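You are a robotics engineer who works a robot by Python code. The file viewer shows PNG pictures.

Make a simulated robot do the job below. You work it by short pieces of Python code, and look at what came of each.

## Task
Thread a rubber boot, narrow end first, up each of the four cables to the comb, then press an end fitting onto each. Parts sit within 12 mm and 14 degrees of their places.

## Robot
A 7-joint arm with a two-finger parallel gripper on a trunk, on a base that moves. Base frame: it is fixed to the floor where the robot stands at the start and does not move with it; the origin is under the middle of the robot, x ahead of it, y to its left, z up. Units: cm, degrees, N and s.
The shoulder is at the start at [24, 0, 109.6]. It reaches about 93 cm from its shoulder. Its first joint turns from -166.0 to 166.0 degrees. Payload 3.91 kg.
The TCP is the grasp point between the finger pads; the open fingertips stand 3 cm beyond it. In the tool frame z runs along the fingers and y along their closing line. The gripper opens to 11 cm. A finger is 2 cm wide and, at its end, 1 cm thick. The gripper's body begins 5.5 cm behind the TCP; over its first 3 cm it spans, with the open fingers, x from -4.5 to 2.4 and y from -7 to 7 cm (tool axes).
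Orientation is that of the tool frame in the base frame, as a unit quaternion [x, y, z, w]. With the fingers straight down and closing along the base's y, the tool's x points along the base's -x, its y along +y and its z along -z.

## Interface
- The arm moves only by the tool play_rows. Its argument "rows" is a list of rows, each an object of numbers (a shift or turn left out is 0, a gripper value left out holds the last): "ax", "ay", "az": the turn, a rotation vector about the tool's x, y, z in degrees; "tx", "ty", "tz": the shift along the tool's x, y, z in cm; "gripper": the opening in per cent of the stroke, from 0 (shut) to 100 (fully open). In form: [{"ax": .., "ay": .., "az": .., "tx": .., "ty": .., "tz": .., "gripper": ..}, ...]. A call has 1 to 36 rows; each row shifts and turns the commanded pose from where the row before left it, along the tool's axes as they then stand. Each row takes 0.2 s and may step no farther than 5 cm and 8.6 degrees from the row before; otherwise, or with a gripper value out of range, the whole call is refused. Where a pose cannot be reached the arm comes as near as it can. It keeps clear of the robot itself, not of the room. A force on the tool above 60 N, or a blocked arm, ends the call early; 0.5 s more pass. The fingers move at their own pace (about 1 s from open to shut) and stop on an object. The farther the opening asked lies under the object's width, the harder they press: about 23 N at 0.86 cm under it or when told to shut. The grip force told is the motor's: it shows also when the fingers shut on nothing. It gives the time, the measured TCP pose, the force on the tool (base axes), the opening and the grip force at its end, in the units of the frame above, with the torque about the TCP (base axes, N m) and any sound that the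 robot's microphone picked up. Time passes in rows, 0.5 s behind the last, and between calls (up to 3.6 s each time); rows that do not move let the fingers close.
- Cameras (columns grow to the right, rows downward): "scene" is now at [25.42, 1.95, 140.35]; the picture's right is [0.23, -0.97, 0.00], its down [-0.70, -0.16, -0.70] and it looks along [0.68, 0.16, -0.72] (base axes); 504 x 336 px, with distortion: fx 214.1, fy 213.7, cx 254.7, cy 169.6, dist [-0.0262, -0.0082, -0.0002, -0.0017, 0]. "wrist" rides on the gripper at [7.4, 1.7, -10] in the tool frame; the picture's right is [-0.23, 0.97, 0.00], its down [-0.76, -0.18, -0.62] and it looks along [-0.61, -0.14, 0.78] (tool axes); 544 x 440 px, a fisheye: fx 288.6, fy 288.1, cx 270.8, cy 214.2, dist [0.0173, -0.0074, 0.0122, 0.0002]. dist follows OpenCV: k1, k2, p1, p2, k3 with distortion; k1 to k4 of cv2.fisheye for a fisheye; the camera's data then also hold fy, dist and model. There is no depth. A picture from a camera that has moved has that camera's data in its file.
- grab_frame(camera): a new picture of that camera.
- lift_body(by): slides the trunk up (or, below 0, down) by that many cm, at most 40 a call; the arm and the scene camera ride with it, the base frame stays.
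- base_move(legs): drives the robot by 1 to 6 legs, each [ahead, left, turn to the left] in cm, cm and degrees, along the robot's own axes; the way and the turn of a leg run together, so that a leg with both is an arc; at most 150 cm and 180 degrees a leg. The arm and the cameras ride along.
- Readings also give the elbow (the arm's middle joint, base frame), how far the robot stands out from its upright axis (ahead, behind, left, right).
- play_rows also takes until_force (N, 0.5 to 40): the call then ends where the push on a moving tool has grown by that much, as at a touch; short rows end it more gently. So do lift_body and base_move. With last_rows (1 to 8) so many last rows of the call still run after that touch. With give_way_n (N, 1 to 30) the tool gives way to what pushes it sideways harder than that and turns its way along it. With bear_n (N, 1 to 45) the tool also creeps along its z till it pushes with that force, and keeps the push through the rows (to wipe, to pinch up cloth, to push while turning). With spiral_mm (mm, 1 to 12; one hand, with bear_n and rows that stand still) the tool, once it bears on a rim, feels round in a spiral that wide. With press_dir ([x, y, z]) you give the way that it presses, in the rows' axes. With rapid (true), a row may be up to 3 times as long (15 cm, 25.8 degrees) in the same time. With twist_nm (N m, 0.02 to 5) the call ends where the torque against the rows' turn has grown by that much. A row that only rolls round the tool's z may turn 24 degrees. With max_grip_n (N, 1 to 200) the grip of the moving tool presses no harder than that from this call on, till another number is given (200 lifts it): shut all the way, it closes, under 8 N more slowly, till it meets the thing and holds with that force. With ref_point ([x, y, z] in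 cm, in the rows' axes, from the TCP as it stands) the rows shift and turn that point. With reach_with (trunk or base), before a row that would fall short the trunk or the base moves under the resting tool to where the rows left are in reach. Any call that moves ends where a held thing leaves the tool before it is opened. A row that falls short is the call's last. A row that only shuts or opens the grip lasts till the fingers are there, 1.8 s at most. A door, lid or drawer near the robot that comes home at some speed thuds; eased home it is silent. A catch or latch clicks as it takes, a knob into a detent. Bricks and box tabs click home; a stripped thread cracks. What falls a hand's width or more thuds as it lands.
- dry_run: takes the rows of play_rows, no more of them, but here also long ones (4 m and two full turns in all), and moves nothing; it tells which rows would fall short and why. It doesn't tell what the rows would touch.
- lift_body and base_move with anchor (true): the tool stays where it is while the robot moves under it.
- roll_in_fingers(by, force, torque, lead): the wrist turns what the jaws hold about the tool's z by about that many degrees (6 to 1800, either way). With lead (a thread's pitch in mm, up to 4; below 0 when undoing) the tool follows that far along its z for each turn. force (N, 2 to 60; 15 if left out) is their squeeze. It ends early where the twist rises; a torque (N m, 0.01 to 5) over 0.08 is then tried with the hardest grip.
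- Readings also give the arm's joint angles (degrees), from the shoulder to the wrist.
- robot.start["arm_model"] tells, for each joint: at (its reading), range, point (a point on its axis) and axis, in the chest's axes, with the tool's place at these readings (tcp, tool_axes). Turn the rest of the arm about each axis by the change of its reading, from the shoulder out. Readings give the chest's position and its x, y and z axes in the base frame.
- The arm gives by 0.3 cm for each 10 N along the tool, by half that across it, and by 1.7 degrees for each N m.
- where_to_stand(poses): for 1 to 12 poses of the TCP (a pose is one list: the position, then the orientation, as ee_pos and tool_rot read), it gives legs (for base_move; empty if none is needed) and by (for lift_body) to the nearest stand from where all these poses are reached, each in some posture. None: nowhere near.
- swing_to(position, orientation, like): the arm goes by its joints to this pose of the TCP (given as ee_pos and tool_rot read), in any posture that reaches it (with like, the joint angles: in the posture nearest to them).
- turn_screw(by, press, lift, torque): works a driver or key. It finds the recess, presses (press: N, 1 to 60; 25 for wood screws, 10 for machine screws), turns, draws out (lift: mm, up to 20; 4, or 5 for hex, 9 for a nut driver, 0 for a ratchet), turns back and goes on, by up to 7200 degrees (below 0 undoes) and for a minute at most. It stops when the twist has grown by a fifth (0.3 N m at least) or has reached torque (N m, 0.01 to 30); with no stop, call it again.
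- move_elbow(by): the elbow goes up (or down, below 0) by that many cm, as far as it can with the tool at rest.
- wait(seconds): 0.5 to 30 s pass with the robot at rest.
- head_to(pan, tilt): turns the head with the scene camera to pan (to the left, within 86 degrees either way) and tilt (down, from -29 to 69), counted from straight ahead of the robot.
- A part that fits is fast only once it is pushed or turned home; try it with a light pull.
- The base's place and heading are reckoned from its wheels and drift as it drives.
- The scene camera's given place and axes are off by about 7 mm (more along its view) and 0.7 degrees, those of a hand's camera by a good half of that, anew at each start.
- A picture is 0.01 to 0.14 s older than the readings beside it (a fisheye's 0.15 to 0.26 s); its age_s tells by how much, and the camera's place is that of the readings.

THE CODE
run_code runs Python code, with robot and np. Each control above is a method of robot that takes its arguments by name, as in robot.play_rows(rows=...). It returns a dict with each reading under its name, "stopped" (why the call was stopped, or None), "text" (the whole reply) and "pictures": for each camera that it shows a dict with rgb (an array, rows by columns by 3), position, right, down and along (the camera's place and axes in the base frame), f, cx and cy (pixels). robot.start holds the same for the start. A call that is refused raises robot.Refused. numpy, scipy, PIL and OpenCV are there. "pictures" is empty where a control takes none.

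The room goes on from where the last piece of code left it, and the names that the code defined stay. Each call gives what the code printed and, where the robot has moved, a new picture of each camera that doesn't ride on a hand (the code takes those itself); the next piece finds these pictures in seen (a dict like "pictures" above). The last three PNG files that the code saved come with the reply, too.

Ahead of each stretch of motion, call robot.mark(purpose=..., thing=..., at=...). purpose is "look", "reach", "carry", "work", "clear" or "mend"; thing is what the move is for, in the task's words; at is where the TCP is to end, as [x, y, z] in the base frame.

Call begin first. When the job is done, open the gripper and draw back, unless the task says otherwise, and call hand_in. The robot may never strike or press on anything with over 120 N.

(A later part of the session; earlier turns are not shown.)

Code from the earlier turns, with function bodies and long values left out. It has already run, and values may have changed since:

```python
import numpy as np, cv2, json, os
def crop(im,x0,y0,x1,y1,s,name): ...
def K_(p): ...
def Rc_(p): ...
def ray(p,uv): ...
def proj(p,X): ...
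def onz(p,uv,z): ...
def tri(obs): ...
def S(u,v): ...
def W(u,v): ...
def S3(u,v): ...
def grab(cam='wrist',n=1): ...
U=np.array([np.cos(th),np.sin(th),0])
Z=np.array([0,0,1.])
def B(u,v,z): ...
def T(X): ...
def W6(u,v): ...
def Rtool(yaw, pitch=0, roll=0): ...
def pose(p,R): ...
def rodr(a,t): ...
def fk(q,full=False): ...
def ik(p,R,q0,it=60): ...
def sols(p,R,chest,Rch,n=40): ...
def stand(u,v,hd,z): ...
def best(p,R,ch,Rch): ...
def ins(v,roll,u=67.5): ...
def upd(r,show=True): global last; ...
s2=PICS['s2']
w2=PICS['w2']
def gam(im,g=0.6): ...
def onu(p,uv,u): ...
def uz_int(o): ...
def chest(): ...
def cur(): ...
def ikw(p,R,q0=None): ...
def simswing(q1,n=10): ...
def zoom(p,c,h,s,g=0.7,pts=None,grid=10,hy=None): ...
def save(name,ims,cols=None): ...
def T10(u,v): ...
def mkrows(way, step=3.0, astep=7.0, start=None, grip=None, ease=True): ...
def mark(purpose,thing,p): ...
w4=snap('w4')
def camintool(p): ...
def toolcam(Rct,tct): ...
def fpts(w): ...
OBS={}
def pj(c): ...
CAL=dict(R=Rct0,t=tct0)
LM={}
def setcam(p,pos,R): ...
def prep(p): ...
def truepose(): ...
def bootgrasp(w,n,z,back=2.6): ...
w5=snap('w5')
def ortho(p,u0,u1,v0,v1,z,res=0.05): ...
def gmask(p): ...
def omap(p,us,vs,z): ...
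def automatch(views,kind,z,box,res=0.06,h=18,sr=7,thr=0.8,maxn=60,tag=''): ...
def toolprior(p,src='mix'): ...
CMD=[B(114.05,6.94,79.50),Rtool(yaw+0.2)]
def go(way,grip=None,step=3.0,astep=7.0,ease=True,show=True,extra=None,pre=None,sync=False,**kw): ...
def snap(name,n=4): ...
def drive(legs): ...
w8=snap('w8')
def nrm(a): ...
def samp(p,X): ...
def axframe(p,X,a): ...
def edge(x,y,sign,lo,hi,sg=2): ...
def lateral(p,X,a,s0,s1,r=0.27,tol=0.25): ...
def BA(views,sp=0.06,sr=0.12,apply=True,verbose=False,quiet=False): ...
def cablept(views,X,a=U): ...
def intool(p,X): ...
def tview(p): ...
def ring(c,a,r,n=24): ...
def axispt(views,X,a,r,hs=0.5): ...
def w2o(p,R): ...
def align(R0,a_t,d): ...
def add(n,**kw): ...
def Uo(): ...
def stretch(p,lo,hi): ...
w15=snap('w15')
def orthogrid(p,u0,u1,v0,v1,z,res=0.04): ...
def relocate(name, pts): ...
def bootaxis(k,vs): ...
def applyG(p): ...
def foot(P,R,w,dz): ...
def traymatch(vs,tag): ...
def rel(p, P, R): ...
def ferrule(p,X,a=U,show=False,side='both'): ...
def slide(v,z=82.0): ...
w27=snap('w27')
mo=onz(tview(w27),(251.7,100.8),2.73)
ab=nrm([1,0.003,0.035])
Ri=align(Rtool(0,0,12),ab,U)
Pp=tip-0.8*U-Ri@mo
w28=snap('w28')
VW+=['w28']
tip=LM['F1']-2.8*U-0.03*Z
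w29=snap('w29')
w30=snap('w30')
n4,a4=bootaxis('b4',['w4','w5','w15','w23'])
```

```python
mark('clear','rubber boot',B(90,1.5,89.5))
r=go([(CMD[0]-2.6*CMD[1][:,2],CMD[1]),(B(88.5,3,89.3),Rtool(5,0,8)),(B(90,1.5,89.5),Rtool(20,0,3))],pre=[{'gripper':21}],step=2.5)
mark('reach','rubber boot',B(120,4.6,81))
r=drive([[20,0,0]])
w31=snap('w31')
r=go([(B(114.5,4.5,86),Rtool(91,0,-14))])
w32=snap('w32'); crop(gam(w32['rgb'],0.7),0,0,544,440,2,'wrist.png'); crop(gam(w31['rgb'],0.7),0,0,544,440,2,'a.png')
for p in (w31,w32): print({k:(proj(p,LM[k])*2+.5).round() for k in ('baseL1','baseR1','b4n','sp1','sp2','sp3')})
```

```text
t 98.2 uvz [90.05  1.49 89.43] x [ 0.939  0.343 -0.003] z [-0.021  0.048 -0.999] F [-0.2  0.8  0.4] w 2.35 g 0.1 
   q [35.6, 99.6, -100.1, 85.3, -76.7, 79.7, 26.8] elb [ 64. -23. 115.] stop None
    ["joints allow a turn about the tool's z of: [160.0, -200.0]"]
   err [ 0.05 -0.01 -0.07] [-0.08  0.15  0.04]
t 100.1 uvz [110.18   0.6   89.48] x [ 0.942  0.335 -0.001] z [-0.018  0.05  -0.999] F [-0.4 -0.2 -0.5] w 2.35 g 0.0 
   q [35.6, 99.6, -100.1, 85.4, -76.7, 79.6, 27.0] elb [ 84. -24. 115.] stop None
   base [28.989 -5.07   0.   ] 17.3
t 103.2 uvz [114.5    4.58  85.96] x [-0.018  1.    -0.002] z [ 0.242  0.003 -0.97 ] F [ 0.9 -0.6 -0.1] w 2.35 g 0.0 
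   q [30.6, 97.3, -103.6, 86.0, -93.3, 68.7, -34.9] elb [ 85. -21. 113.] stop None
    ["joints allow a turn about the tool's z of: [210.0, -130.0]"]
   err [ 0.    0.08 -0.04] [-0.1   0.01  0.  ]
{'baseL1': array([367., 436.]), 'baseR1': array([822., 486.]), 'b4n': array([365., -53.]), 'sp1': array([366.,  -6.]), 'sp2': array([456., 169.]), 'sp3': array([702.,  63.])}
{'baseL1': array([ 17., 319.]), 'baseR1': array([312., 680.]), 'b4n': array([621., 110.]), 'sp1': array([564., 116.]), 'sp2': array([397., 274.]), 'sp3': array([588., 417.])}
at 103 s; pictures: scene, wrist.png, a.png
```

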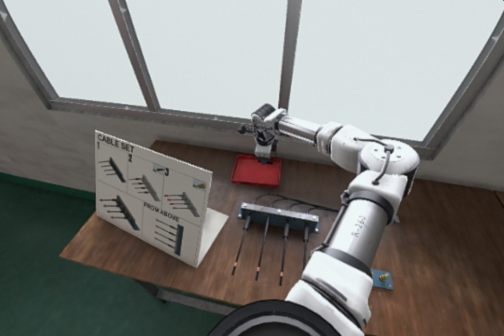

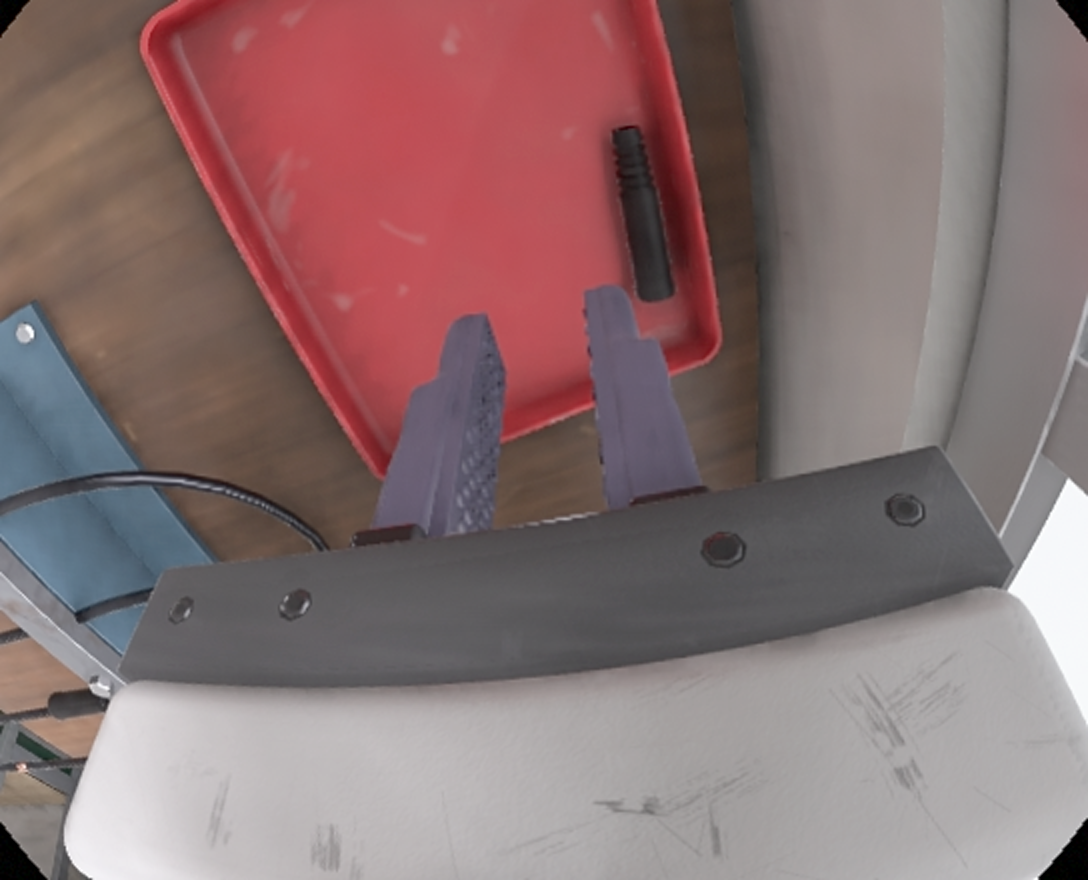

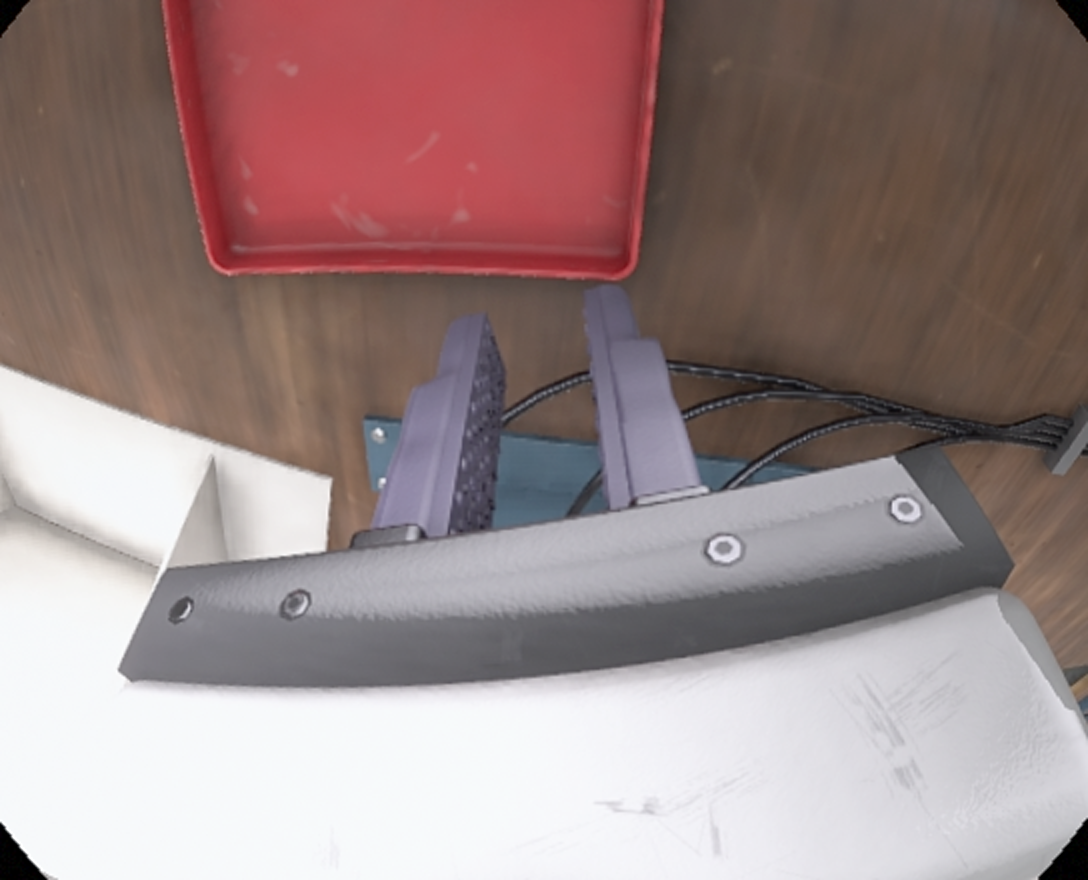

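```python
relocate('w31',{'baseL1':W(378,435),'sp3':W(722,66),'sp2':W(472,166)}); relocate('w32',{'baseL1':W(25,332),'b4n':W(626,129),'sp1':W(569,132),'sp2':W(403,291)})
add('baseL1',w31=W(378,435),w32=W(25,332)); add('b4n',w32=W(626,129)); VW+=['w31','w32']
traymatch(['w3','w15','w23','w24','w31','w32'],'h'); BA(VW)
n4,a4=bootaxis('b4',['w4','w5','w15','w23','w32']); print(T(n4),T(a4))
print('frame edge',uz_int([(w2,(528.6,269.2)),(w32,W(1040,455))]),uz_int([(s2,(285.6,129.6)),(w32,W(1040,455))]))
for uv in (W(1040,455),W(985,290),W(928,290),W(757,290)): print(onu(w32,uv,126),onu(w32,uv,129))
tv=tview(w32)
def onx(p,uv,x):
    d=ray(p,uv);o=np.array(p['position']); return o+d*(x-o[0])/d[0]
ys=np.arange(-3.5,3.5,0.01);zs=np.arange(4,-3,-0.01); X=np.stack(np.broadcast_arrays(0.99,ys[None,:],zs[:,None]),-1)
o=gam(np.clip(samp(tv,X),0,255),0.7).copy()
for y in np.arange(-3,3.1,0.5):
    for z in np.arange(-2.5,3.6,0.5): cv2.circle(o,(int(round((y+3.5)*100)),int(round((4-z)*100))),2 if y%1==0 and z%1==0 else 1,(0,255,0),-1)
save('a.png',o)
```

```text
reloc [-0.11  0.7   0.47] [-0.5  0.1 -0.3 -0.4  0.7  0.3]
reloc [-0.02  0.65  0.11] [ 0.3 -0.  -0.3 -0.4 -0.1  1.   0.1 -0.7]
table 18 {'w3': 10, 'w15': 16, 'w23': 15, 'w24': 5, 'w31': 10, 'w32': 1}
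tray 16 {'w3': 4, 'w15': 9, 'w23': 10, 'w24': 9, 'w31': 11, 'w32': 11}
cost 293.0 n 855 cal [-0.501 -0.659  0.125 -0.203  0.103 -0.076  0.084 -0.015  0.009 75.94 ] rms 0.148 grp 0.26 [-0.05  0.5   0.03]
   w27 [ 0.07  0.05 -0.03 -0.02  0.03  0.01] [80.94  0.77 90.7 ]
   w28 [-0.09  0.06  0.01  0.02 -0.03  0.01] [67.31  4.88 84.38]
   w31 [ 0.05 -0.01 -0.01 -0.04 -0.    0.07] [110.01   1.3   89.54]
   w32 [ 0.03 -0.06  0.01  0.04  0.   -0.06] [114.44   5.24  85.95]
[[120.39   8.07  76.96]
 [120.41   7.17  76.95]
 [120.44   5.67  77.  ]
 [120.47   4.47  77.03]
 [120.49   3.27  77.11]]
[120.375   8.77   76.915] [-0.021  0.999 -0.031]
frame edge [127.364  90.074] [127.95   89.814]
[126.      2.425  90.678] [129.      0.008  89.349]
[126.      5.63   87.583] [129.      3.989  85.505]
[126.      4.682  85.556] [129.      2.811  82.987]
[126.      0.249  75.569] [129.     -2.695  70.583]
at 103 s; pictures: a.png
```

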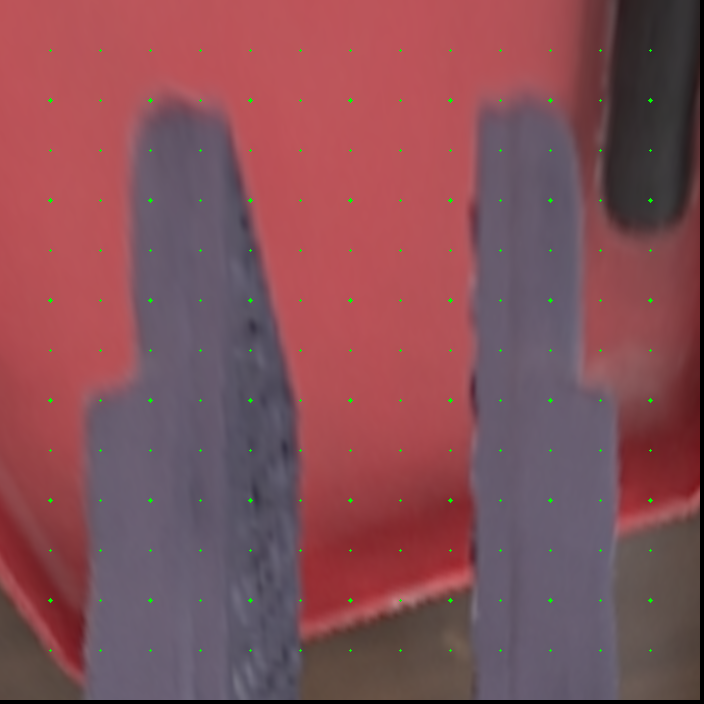

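```python
yaw=np.degrees(np.arctan2(T(a4)[1],T(a4)[0])); Rr=Rtool(yaw,0,-12); c4=n4-3.95*a4; c4[2]=77.07
Pr=c4-3.69*Rr[:,2]+1.9*Rr[:,1]; print(T(Pr),T(Rr[:,1]))
mark('reach','rubber boot',Pr)
r=go([rel(w32,Pr+B(-0.8,0,1.6),Rr),rel(w32,Pr-0.7*Rr[:,2],Rr)],step=1.8)
w33=snap('w33'); applyG(w33); VW+=['w33']; traymatch(['w3','w15','w23','w24','w31','w32','w33'],'h'); BA(VW)
print(intool(w33,c4)); crop(gam(w33['rgb'],0.7),0,0,544,440,2,'wrist.png')
```

```text
[121.551   4.846  81.074] [0.978 0.021 0.208]
t 104.8 uvz [121.47   4.08  81.77] x [-0.015  1.    -0.004] z [ 0.205 -0.    -0.979] F [ 0.7 -0.4 -0.6] w 2.35 g 0.1 
   q [20.6, 90.6, -104.5, 62.1, -90.6, 68.6, -49.0] elb [ 88. -16. 109.] stop None
    ["joints allow a turn about the tool's z of: [220.0, -120.0]"]
   err [ 0.01  0.   -0.04] [-0.17  0.14 -0.11]
table 18 {'w3': 10, 'w15': 16, 'w23': 15, 'w24': 5, 'w31': 9, 'w32': 1, 'w33': 0}
tray 15 {'w3': 2, 'w15': 5, 'w23': 7, 'w24': 9, 'w31': 10, 'w32': 8, 'w33': 13}
cost 289.2 n 854 cal [-0.498 -0.68   0.141 -0.189  0.11  -0.106  0.092 -0.013  0.006 75.953] rms 0.146 grp 0.33 [-0.06  0.48  0.07]
   w28 [-0.09  0.06  0.01  0.02 -0.03  0.  ] [67.29  4.9  84.37]
   w31 [ 0.04 -0.03 -0.08 -0.01 -0.02  0.04] [110.01   1.3   89.55]
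   w32 [-0.   -0.1  -0.02  0.09 -0.02 -0.08] [114.47   5.24  85.96]
   w33 [ 0.04  0.07  0.08 -0.08  0.04  0.07] [121.25   4.86  81.89]
[-0.011 -1.753  4.556]
at 105 s; pictures: scene, wrist.png
```

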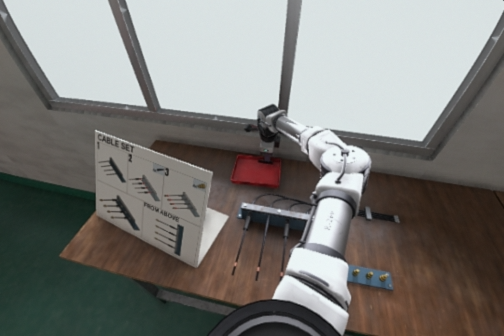

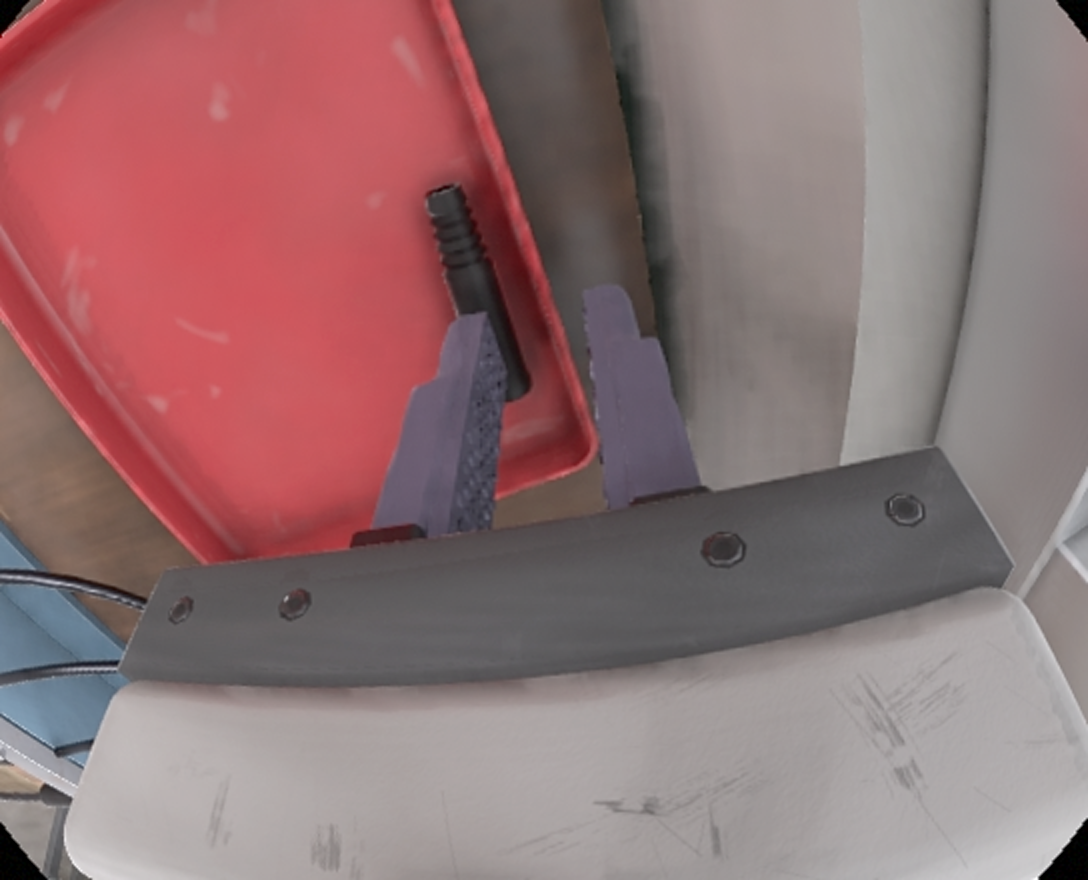

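```python
t_=rel(w33,Pr+0.3*Rr[:,2],Rr)
r=go([rel(w33,Pr-0.4*Rr[:,2],Rr),t_],step=0.13,until_force=2,ease=False); CMD[1]=t_[1]
w34=snap('w34'); applyG(w34); print(intool(w34,c4)); save('b.png',[zoom(p,(255,160),70,4,g=0.6,hy=90) for p in (w33,w34)])
```

```text
t 107.0 uvz [121.54   4.15  81.21] x [-0.015  1.    -0.005] z [ 0.206 -0.002 -0.979] F [0.9 0.5 0.5] w 2.35 g 0.1 
   q [20.0, 90.1, -104.7, 60.9, -90.7, 68.2, -49.5] elb [ 88. -15. 109.] stop stopped in row 8: the force on the tool changed by as much as was asked; the commanded pose now lies on the row's line, as far along as the tool got
    ["joints allow a turn about the tool's z of: [220.0, -120.0]", "stopped in row 8: the force on the tool changed by as much as was asked; the commanded pose now lies on the row's line, as far along as the tool got"]
   err [-0.3   0.09  0.51] [-0.37  0.29 -0.05]
[ 0.002 -1.831  3.918]
at 107 s; pictures: scene, b.png
```

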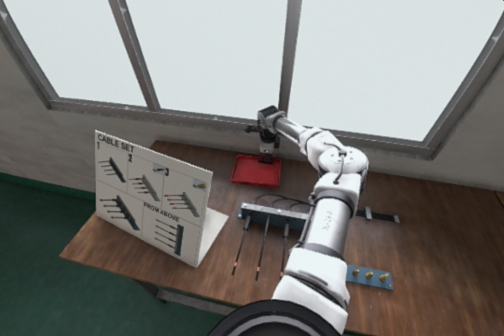

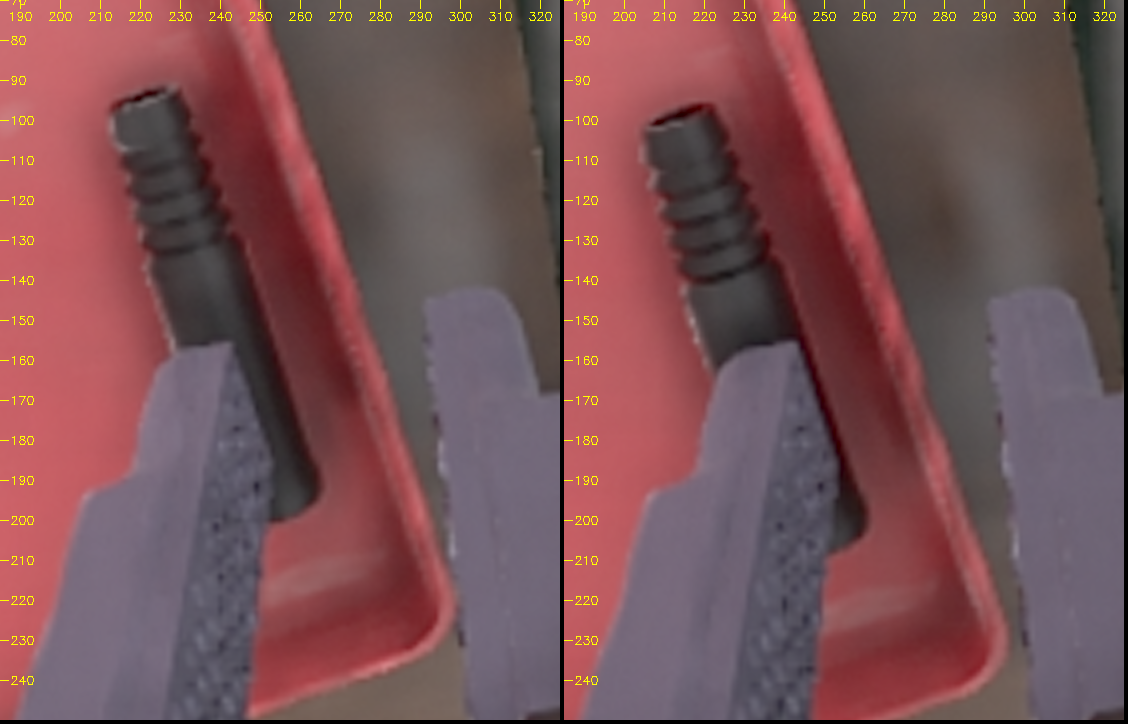

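```python
d=-0.75*U-0.75*Rr[:,1]; mark('work','rubber boot',CMD[0]+d)
r=go([(CMD[0]+d,CMD[1])],step=0.15,pre=[{},{}],bear_n=2.5); Rk=CMD[1]; CMD[0]=cur()[0]
w35=snap('w35'); applyG(w35); VW+=['w35']; traymatch(['w3','w15','w23','w24','w31','w32','w33','w35'],'h'); BA(VW)
save('b.png',[zoom(p,(255,160),70,4,g=0.6,hy=90,pts=proj(p,[n4,n4-6.5*a4])) for p in (w34,w35)]); save('a.png',[orthogrid(p,115,125,-3,11,z,0.025) for p in (w33,w35) for z in (78.0,77.0)],2)
```

```text
t 110.1 uvz [120.26   4.15  80.97] x [-0.015  1.    -0.005] z [ 0.206 -0.002 -0.979] F [0.  0.  2.6] w 2.35 g 0.0 
   q [22.3, 90.7, -105.3, 66.1, -91.6, 67.8, -46.4] elb [ 88. -17. 109.] stop None
    ["joints allow a turn about the tool's z of: [220.0, -120.0]"]
   err [ 0.21  0.01 -0.08] [-0.37  0.29 -0.05]
table 18 {'w3': 10, 'w15': 16, 'w23': 15, 'w24': 5, 'w31': 10, 'w32': 1, 'w33': 0, 'w35': 0}
tray 18 {'w3': 3, 'w15': 7, 'w23': 8, 'w24': 10, 'w31': 8, 'w32': 10, 'w33': 14, 'w35': 12}
cost 299.6 n 873 cal [-0.502 -0.671  0.138 -0.193  0.107 -0.094  0.089 -0.014  0.008 75.952] rms 0.147 grp 0.36 [-0.05  0.47  0.05]
   w31 [ 0.04 -0.01 -0.1  -0.03 -0.02  0.06] [110.01   1.3   89.54]
   w32 [ 0.01 -0.1  -0.01  0.07 -0.   -0.06] [114.45   5.25  85.97]
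   w33 [ 0.03  0.12  0.09 -0.1   0.05  0.08] [121.24   4.87  81.89]
   w35 [-0.   -0.08  0.    0.06 -0.02 -0.06] [120.17   4.82  80.98]
at 110 s; pictures: scene, b.png, a.png
```

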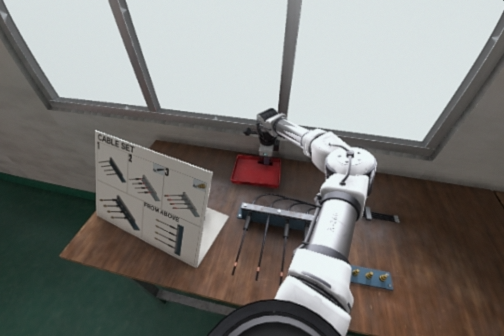

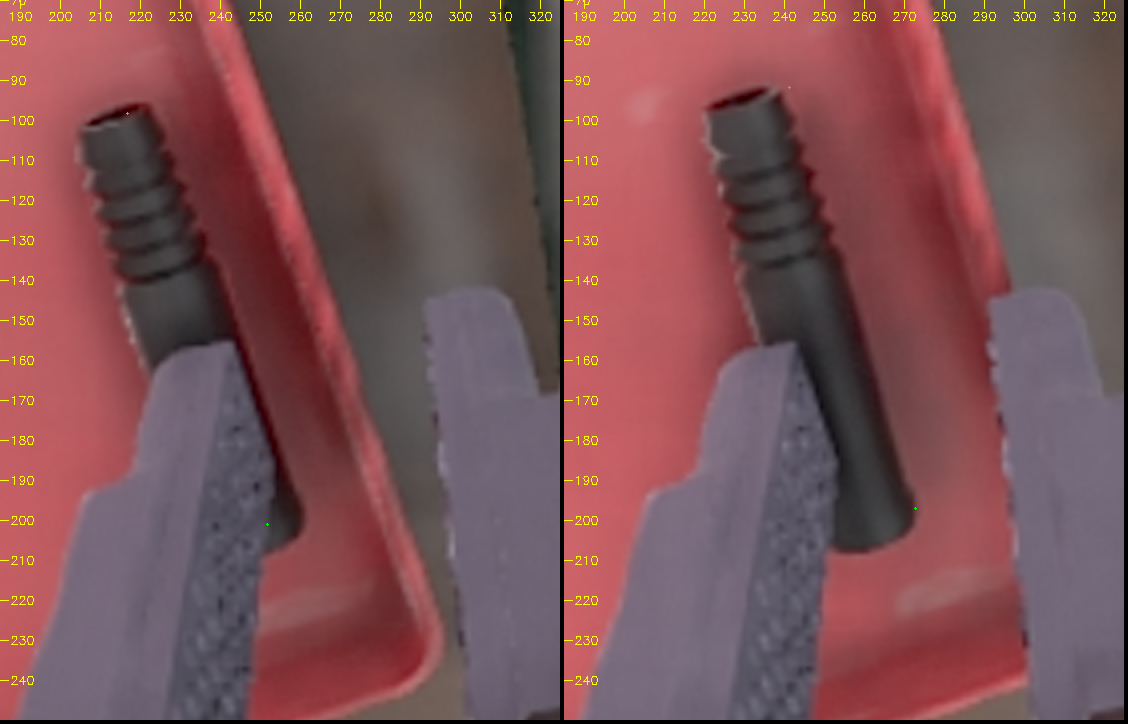

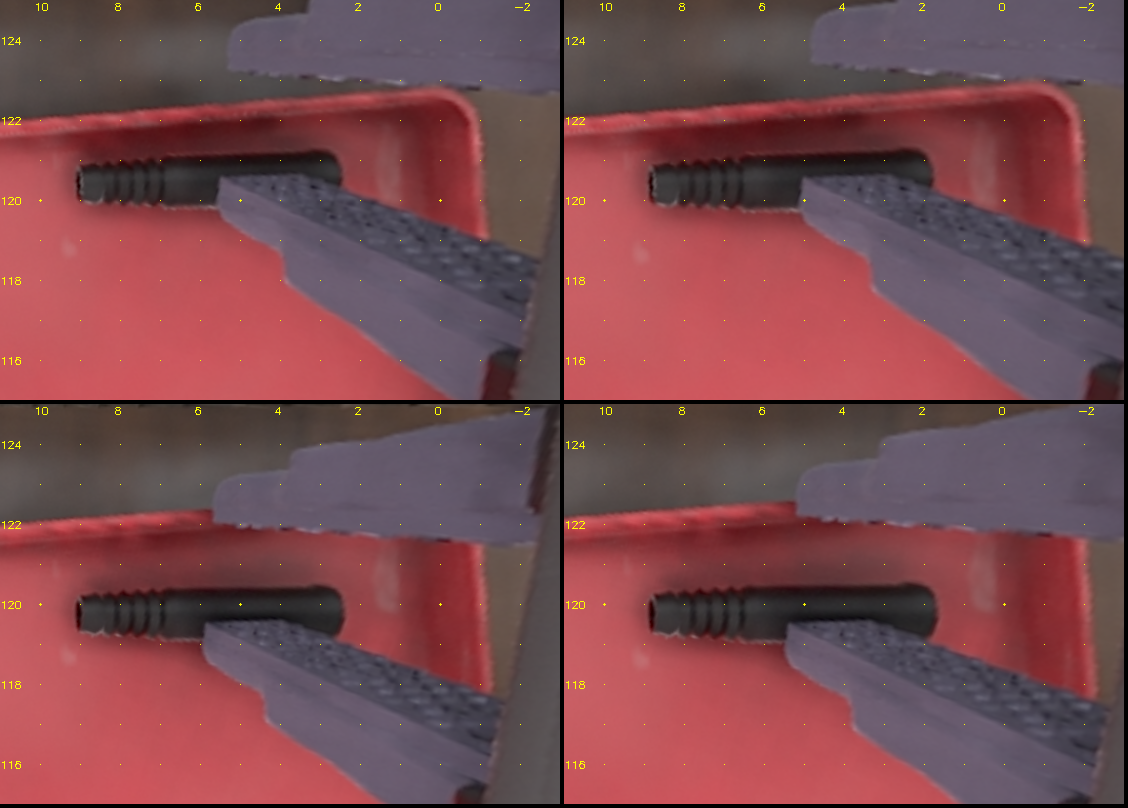

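```python
Rg4=Rtool(yaw,0,-4); Pq=B(119.35,5.0,78.15)-3*Rg4[:,2]
mark('reach','rubber boot',B(119.3,5,79.6))
r=go([rel(w35,w35['P']-0.45*U,Rr),rel(w35,Pq,Rg4)],step=0.2,astep=2)
w36=snap('w36'); applyG(w36); VW+=['w36']; traymatch(['w3','w15','w23','w24','w31','w32','w33','w35','w36'],'h'); BA(VW)
def boot1(p,n,a,zs=(76.97,77.12)):
    P=[]
    ss=((0.7,0.52),(1.6,0.57),(3.1,0.67),(4.3,0.68),(5.5,0.68))
    for s,r_ in ss:
        X=n-s*a; X[2]=np.interp(s,(0.7,5.5),zs)
        for it in range(2):
            nn,b=axframe(p,X,a); l,d=lateral(p,X,a,-.4,.4,r=r_,tol=0.35); X=onz(p,proj(p,X+l*b),X[2])
        P.append(X); print(s,T(X).round(2),round(d,2))
    c=np.polyfit([s for s,_ in ss],P,1); return c[1],-nrm(c[0])
n4b,a4b=boot1(w36,n4-0.8*U,a4)
save('b.png',[zoom(w36,(265,150),70,4,g=0.6,hy=105,pts=proj(w36,foot(w36['P'],w36['Rt'],2.35,w36['P'][2]-3-z)+[n4b])) for z in (78,77)])
```

```text
t 112.4 uvz [119.19   4.39  81.1 ] x [-0.014  1.     0.003] z [ 0.069  0.004 -0.998] F [ 0.1  1.1 -0.5] w 2.35 g 0.0 
   q [19.9, 89.7, -103.8, 60.3, -85.7, 74.6, -51.5] elb [ 88. -15. 108.] stop None
    ["joints allow a turn about the tool's z of: [220.0, -120.0]"]
   err [-0.04  0.06 -0.03] [-0.16  0.25 -0.1 ]
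table 18 {'w3': 10, 'w15': 16, 'w23': 15, 'w24': 5, 'w31': 10, 'w32': 1, 'w33': 0, 'w35': 0, 'w36': 0}
tray 17 {'w3': 2, 'w15': 7, 'w23': 7, 'w24': 8, 'w31': 8, 'w32': 8, 'w33': 12, 'w35': 13, 'w36': 11}
cost 296.6 n 877 cal [-0.509 -0.664  0.135 -0.195  0.105 -0.087  0.087 -0.014  0.007 75.954] rms 0.145 grp 0.36 [-0.04  0.46  0.02]
   w32 [ 0.01 -0.08 -0.    0.06  0.   -0.03] [114.45   5.25  85.97]
   w33 [ 0.07  0.14  0.05 -0.12  0.05  0.11] [121.23   4.87  81.88]
   w35 [-0.04 -0.02  0.05  0.05 -0.   -0.02] [120.17   4.83  80.97]
   w36 [-0.03 -0.14  0.    0.03 -0.04 -0.14] [119.03   4.96  80.97]
0.7 [119.4    8.06  76.97] 1.07
1.6 [119.38   7.16  77.  ] 1.2
3.1 [119.36   5.66  77.04] 1.35
4.3 [119.35   4.46  77.08] 1.38
5.5 [119.34   3.26  77.12] 1.4
at 112 s; pictures: scene, b.png
```

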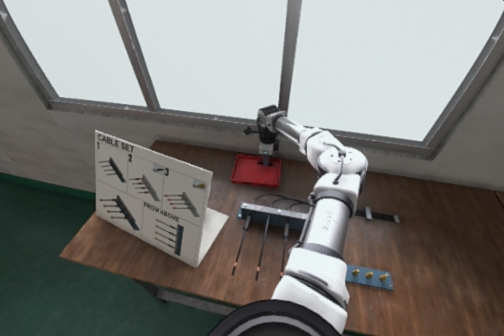

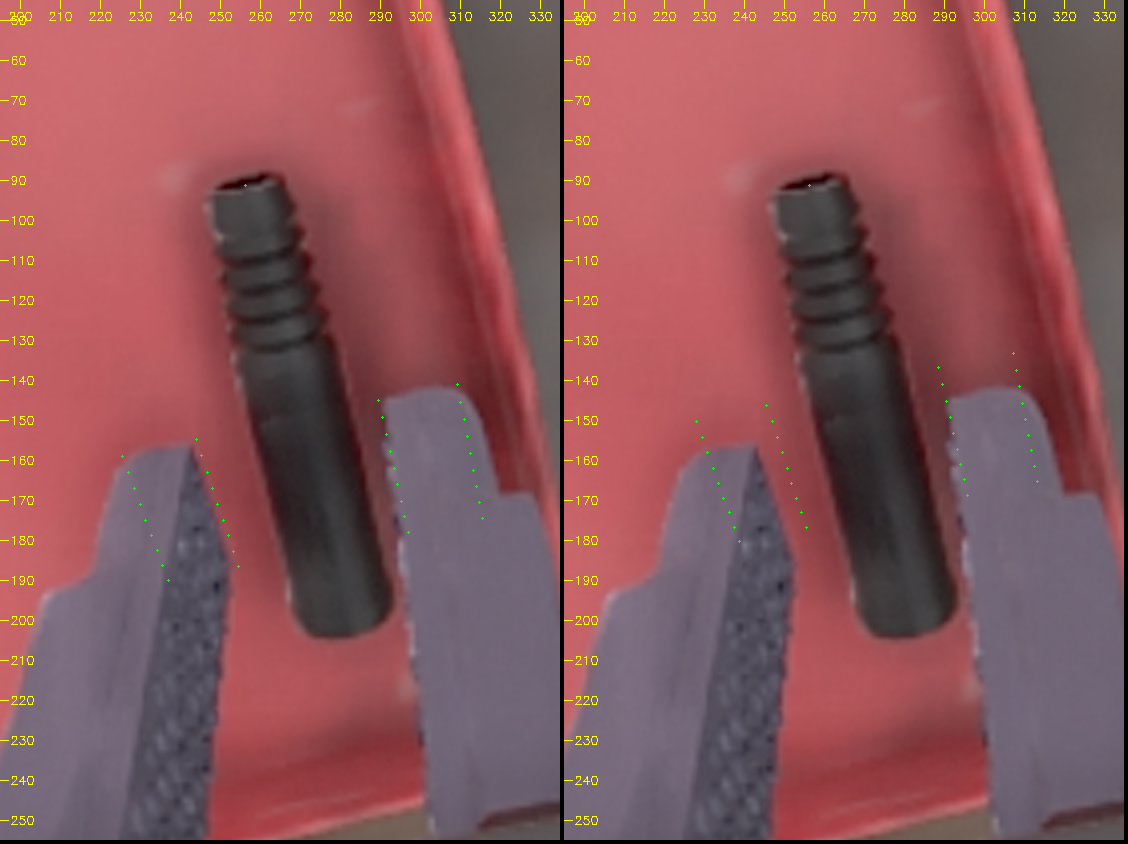

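```python
yaw=np.degrees(np.arctan2(T(a4b)[1],T(a4b)[0])); Rg4=Rtool(yaw,0,-4); Pq=B(119.33,5.05,76.62)-3*Rg4[:,2]
r=go([rel(w36,Pq,Rg4)],step=0.4,until_force=6)
w37=snap('w37'); applyG(w37)
if not r['stopped']:
    r=upd(robot.play_rows(rows=[{'gripper':0}])); w38=snap('w38')
    save('b.png',[zoom(p,(270,155),50,6,g=0.55,hy=75) for p in (w37,w38)])
    VW+=['w37']; traymatch(['w3','w15','w23','w24','w31','w32','w33','w35','w36','w37'],'h'); BA(VW)
    n4,a4=bootaxis('b4',['w4','w5','w15','w23','w32']); n4b,a4b=boot1(w37,n4b,a4b,zs=(76.94,77.1)); print('in hand',intool(w37,n4b),w37['Rt'].T@a4b)
    print('floor',[T(LM[k]).round(2) for k in LM if k.startswith('Thtray') and k in OBS and 'w37' in OBS[k] and len(OBS[k])>3])
```

```text
t 113.8 uvz [119.24   4.42  79.81] x [0.01  1.    0.003] z [ 0.072  0.002 -0.997] F [0.5 0.5 0.4] w 2.35 g 0.1 
   q [19.2, 88.6, -104.4, 59.2, -86.2, 73.7, -50.4] elb [ 88. -15. 108.] stop None
    ["joints allow a turn about the tool's z of: [220.0, -120.0]"]
   err [-0.09  0.01  0.04] [ 0.05 -0.08  0.24]
t 114.9 uvz [119.24   4.42  79.81] x [0.01  1.    0.003] z [ 0.072  0.002 -0.997] F [0.8 0.1 0.4] w 1.35 g 14.4 
   q [19.2, 88.6, -104.4, 59.2, -86.2, 73.7, -50.3] elb [ 88. -15. 108.] stop None
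    ['mean force: [-0.04, -0.31, -0.15]', "joints allow a turn about the tool's z of: [220.0, -120.0]"]
table 18 {'w3': 10, 'w15': 16, 'w23': 15, 'w24': 5, 'w31': 10, 'w32': 1, 'w33': 0, 'w35': 0, 'w36': 1, 'w37': 0}
tray 17 {'w3': 3, 'w15': 6, 'w23': 7, 'w24': 8, 'w31': 7, 'w32': 7, 'w33': 10, 'w35': 11, 'w36': 11, 'w37': 14}
cost 310.0 n 886 cal [-0.51  -0.652  0.137 -0.197  0.102 -0.082  0.085 -0.015  0.008 75.957] rms 0.147 grp 0.4 [-0.04  0.43  0.01]
   w33 [ 0.06  0.16  0.03 -0.11  0.06  0.12] [121.23   4.88  81.87]
   w35 [-0.06 -0.04  0.05  0.04  0.01 -0.01] [120.16   4.85  80.97]
   w36 [-0.02 -0.19 -0.02  0.02 -0.04 -0.15] [119.01   4.97  80.96]
   w37 [ 0.01 -0.04  0.08  0.02 -0.04 -0.03] [119.11   5.05  79.76]
[[120.39   8.08  77.  ]
 [120.41   7.18  76.99]
 [120.44   5.68  77.05]
 [120.47   4.48  77.08]
 [120.49   3.29  77.17]]
0.7 [119.39   8.07  76.94] 1.06
1.6 [119.37   7.17  76.97] 1.18
3.1 [119.36   5.67  77.02] 1.35
4.3 [119.36   4.47  77.06] 1.39
5.5 [119.34   3.27  77.1 ] 1.39
in hand [3.704 0.067 2.872] [0.999 0.003 0.037]
floor [array([109.31,   5.42,  76.32]), array([115.48,  12.84,  76.3 ]), array([111.46,   5.06,  76.32]), array([110.88,  15.36,  76.29]), array([109.26,  10.12,  76.35]), array([112.61,   6.69,  76.31]), array([109.25,  11.45,  76.34]), array([115.24,  11.04,  76.32])]
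at 115 s; pictures: scene, b.png
```

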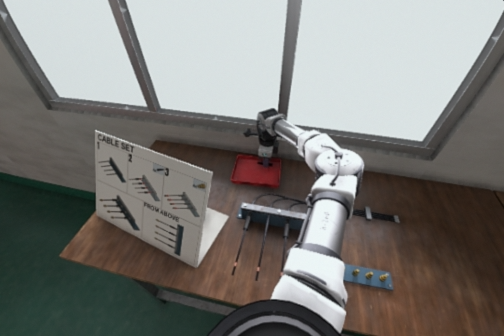

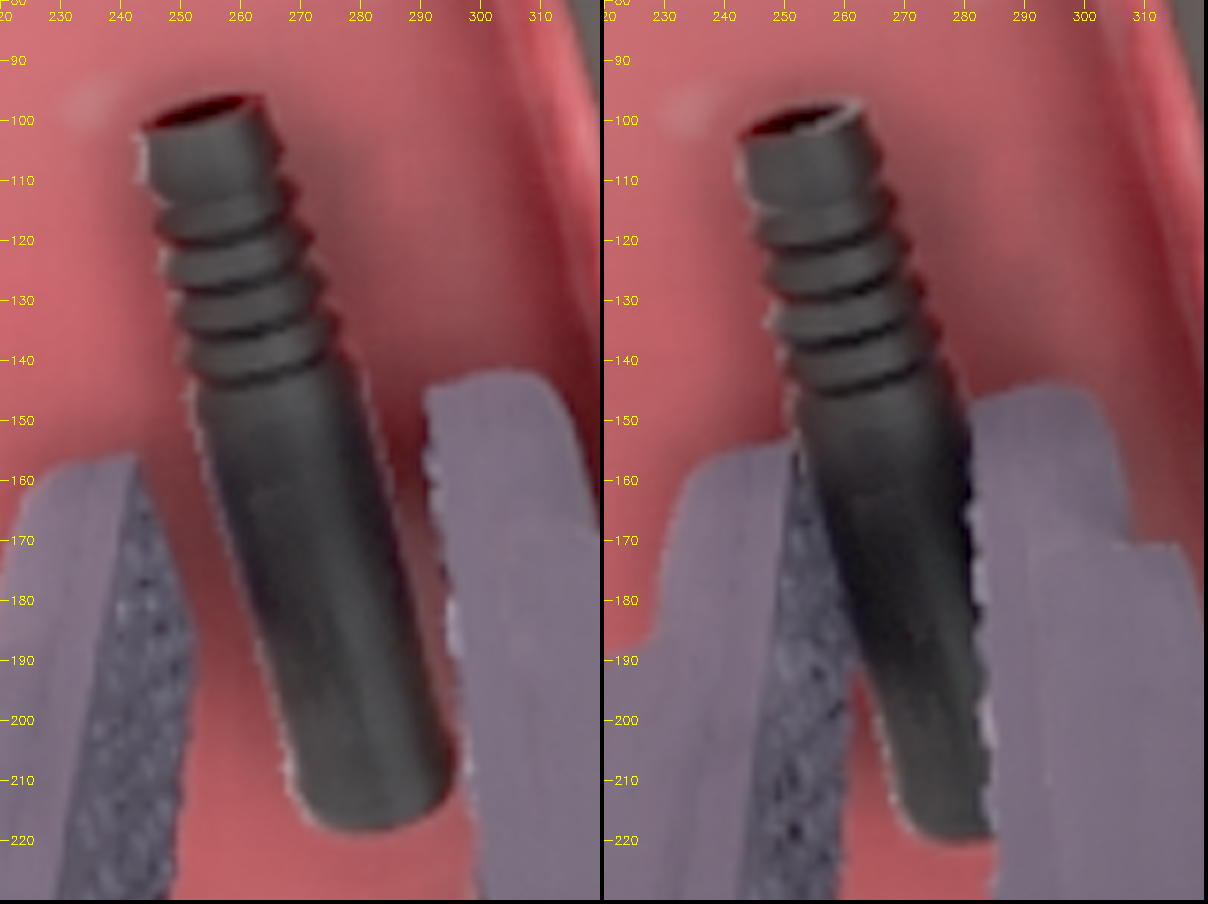

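```python
mark('carry','rubber boot',B(67.3,-0.5,84.7))
r=go([(CMD[0]+B(-0.4,0,3.0),CMD[1]),(B(113,3,87.5),Rtool(65)),(B(101,1.5,90.5),Rtool(0))],astep=8)
r=drive([[-20,0,0]])
w39=snap('w39'); crop(gam(w39['rgb'],0.8),0,0,544,440,2,'wrist.png'); save('b.png',[zoom(p,(270,155),50,6,g=0.55,hy=75) for p in (w27,w39)])
```

```text
t 118.2 uvz [100.97   1.43  90.44] x [ 1.     0.001 -0.003] z [-0.003 -0.004 -1.   ] F [ 0.3 -0.   0.7] w 1.35 g 13.9 
   q [42.7, 107.2, -101.0, 107.0, -76.2, 75.1, 59.8] elb [ 80. -27. 120.] stop None
    ["joints allow a turn about the tool's z of: [120.0, -230.0]"]
   err [-0.03 -0.07 -0.06] [-0.21  0.15  0.03]
t 120.1 uvz [81.01  2.1  90.55] x [1.    0.002 0.002] z [ 0.002 -0.002 -1.   ] F [1.6 0.6 0.1] w 1.35 g 14.8 
   q [42.9, 107.2, -101.0, 107.3, -76.4, 74.9, 59.9] elb [ 61. -26. 119.] stop None
   base [ 9.314 -4.561  0.   ] 17.5
at 120 s; pictures: scene, wrist.png, b.png
```

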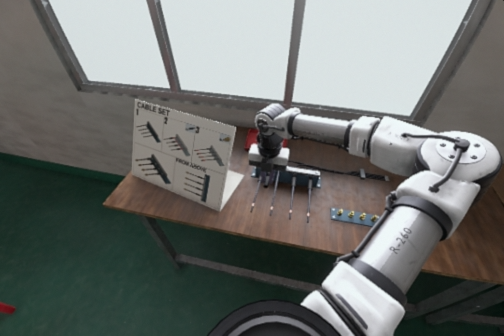

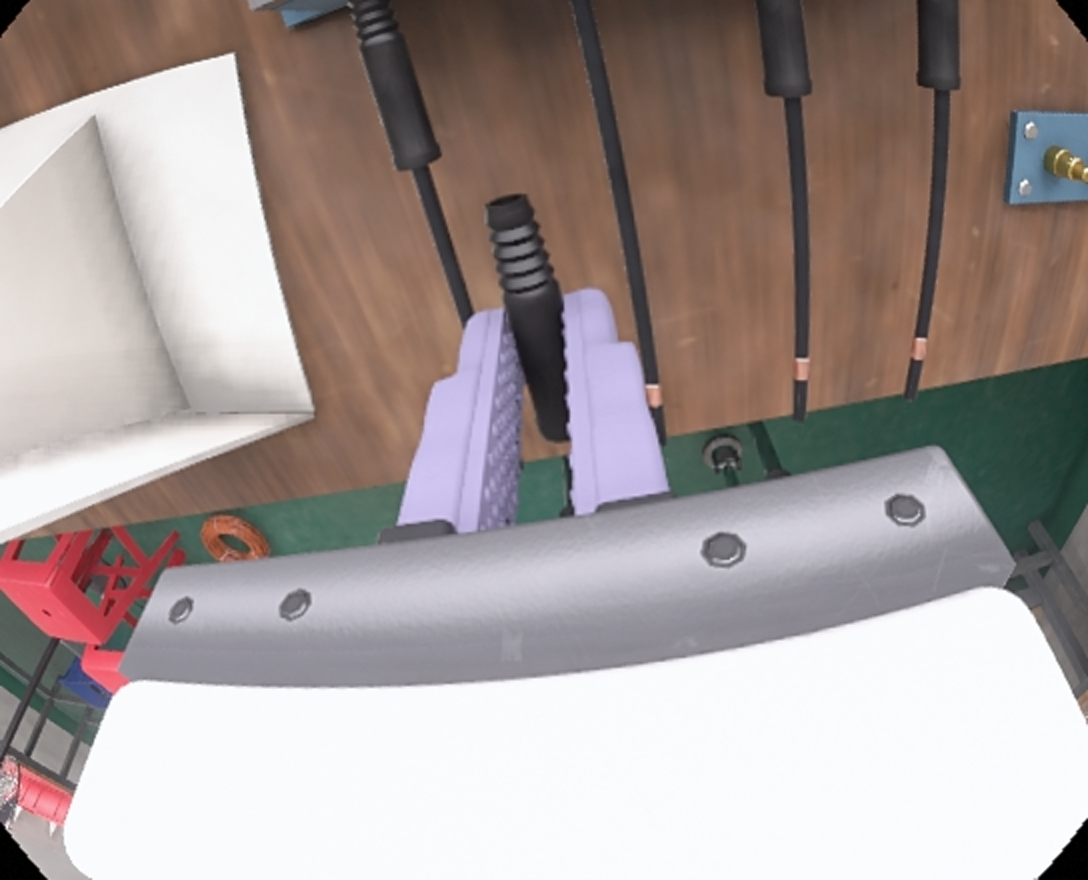

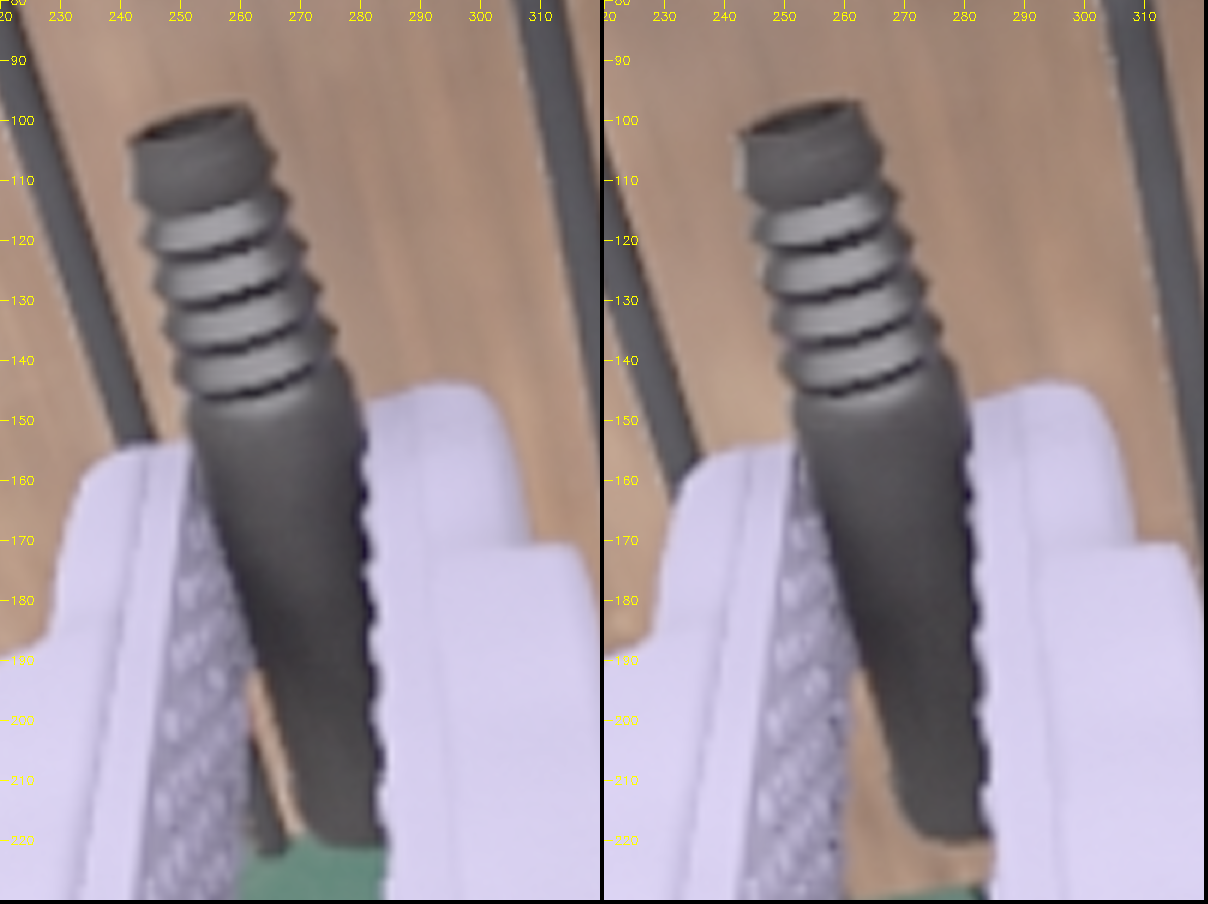

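```python
relocate('w39',{'F2':W(653,396),'cardA':W(314,414),'cardB':W(235,53),'fitBL':W(1031,130),'fitFL':W(1025,188)})
add('F2',w39=ferrule(w39,LM['F2'],show=True,side='far')); add('fitBL',w39=W(1031,130)); add('fitFL',w39=W(1025,188)); VW+=['w39']
automatch(['w7','w8','w19','w39'],'table',CAL['zt'],(66,92,-25,20),tag='i',h=14,maxn=25); BA(VW)
mo=onz(tview(w39),(252.7,100.0),2.80); ab=nrm([1,0.003,0.037]); print(mo)
Ri=align(Rtool(0),ab,U); tip=LM['F2']-2.8*U; Pp=tip-0.8*U-Ri@mo
r=go([rel(w39,Pp+B(2,0.5,3.5),Ri),rel(w39,Pp+B(0.2,0.1,1.5),Ri),rel(w39,Pp,Ri)],step=2.3)
w40=snap('w40'); applyG(w40); VW+=['w40']
add('F2',w40=ferrule(w40,LM['F2'],show=True,side='near'))
automatch(['w7','w8','w20','w28','w39','w40'],'table',CAL['zt'],(66,92,-25,30),tag='i',h=14,maxn=40); BA(VW)
print('F2',T(LM['F2']),'mouth',T(w40['P']+w40['Rt']@mo),'axis',T(w40['Rt']@ab))
save('b.png',zoom(w40,(250,70),45,7,g=0.6,hy=70,pts=proj(tview(w40),np.r_[[mo+s*ab for s in np.arange(-2,5,.5)],ring(mo,ab,.48)])))
```

```text
reloc [0.18 0.41 0.43] [ 0.2 -3.   0.   0.6  1.1  0.9 -1.1  0.8 -1.   0.2]
  dia [-0.   0.6] len 1.119
table 25 {'w7': 20, 'w8': 9, 'w19': 22, 'w39': 18}
cost 326.0 n 958 cal [-0.517 -0.653  0.135 -0.195  0.103 -0.082  0.086 -0.015  0.008 75.964] rms 0.145 grp 0.3 [ 0.18  0.35 -0.09]
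   w35 [-0.06 -0.04  0.05  0.04  0.01 -0.01] [120.16   4.85  80.98]
   w36 [-0.02 -0.19 -0.02  0.01 -0.04 -0.15] [119.01   4.97  80.96]
   w37 [ 0.01 -0.04  0.08  0.02 -0.04 -0.03] [119.11   5.05  79.77]
   w39 [ 0.06  0.06  0.    0.    0.   -0.03] [81.22  2.44 90.38]
[3.72  0.039 2.8  ]
t 122.4 uvz [67.13 -0.89 84.72] x [ 0.999 -0.002  0.035] z [ 0.035  0.002 -0.999] F [ 0.9 -0.3 -0.6] w 1.35 g 13.7 
   q [56.7, 104.3, -104.6, 135.7, -92.2, 69.1, 77.0] elb [ 55. -33. 117.] stop None
    ["joints allow a turn about the tool's z of: [90.0, -250.0]"]
   err [ 0.03 -0.15 -0.06] [0.21 0.17 0.1 ]
  dia [0.   0.58] len 0.969
table 40 {'w7': 24, 'w8': 18, 'w20': 16, 'w28': 12, 'w39': 25, 'w40': 9}
cost 353.7 n 994 cal [-0.494 -0.648  0.121 -0.199  0.101 -0.087  0.086 -0.015  0.007 75.944] rms 0.146 grp 0.35 [0.11 0.37 0.05]
   w36 [-0.02 -0.2  -0.02  0.02 -0.04 -0.15] [119.01   4.98  80.95]
   w37 [ 0.01 -0.04  0.08  0.02 -0.03 -0.03] [119.11   5.06  79.75]
   w39 [ 0.08  0.03 -0.02  0.03 -0.03 -0.18] [81.18  2.43 90.37]
   w40 [-0.04 -0.08  0.06 -0.03  0.03  0.2 ] [67.14 -0.57 84.99]
F2 [74.733 -0.517 81.952] mouth [70.964 -0.576 82.327] axis [1.    0.003 0.   ]
at 122 s; pictures: scene, b.png
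```

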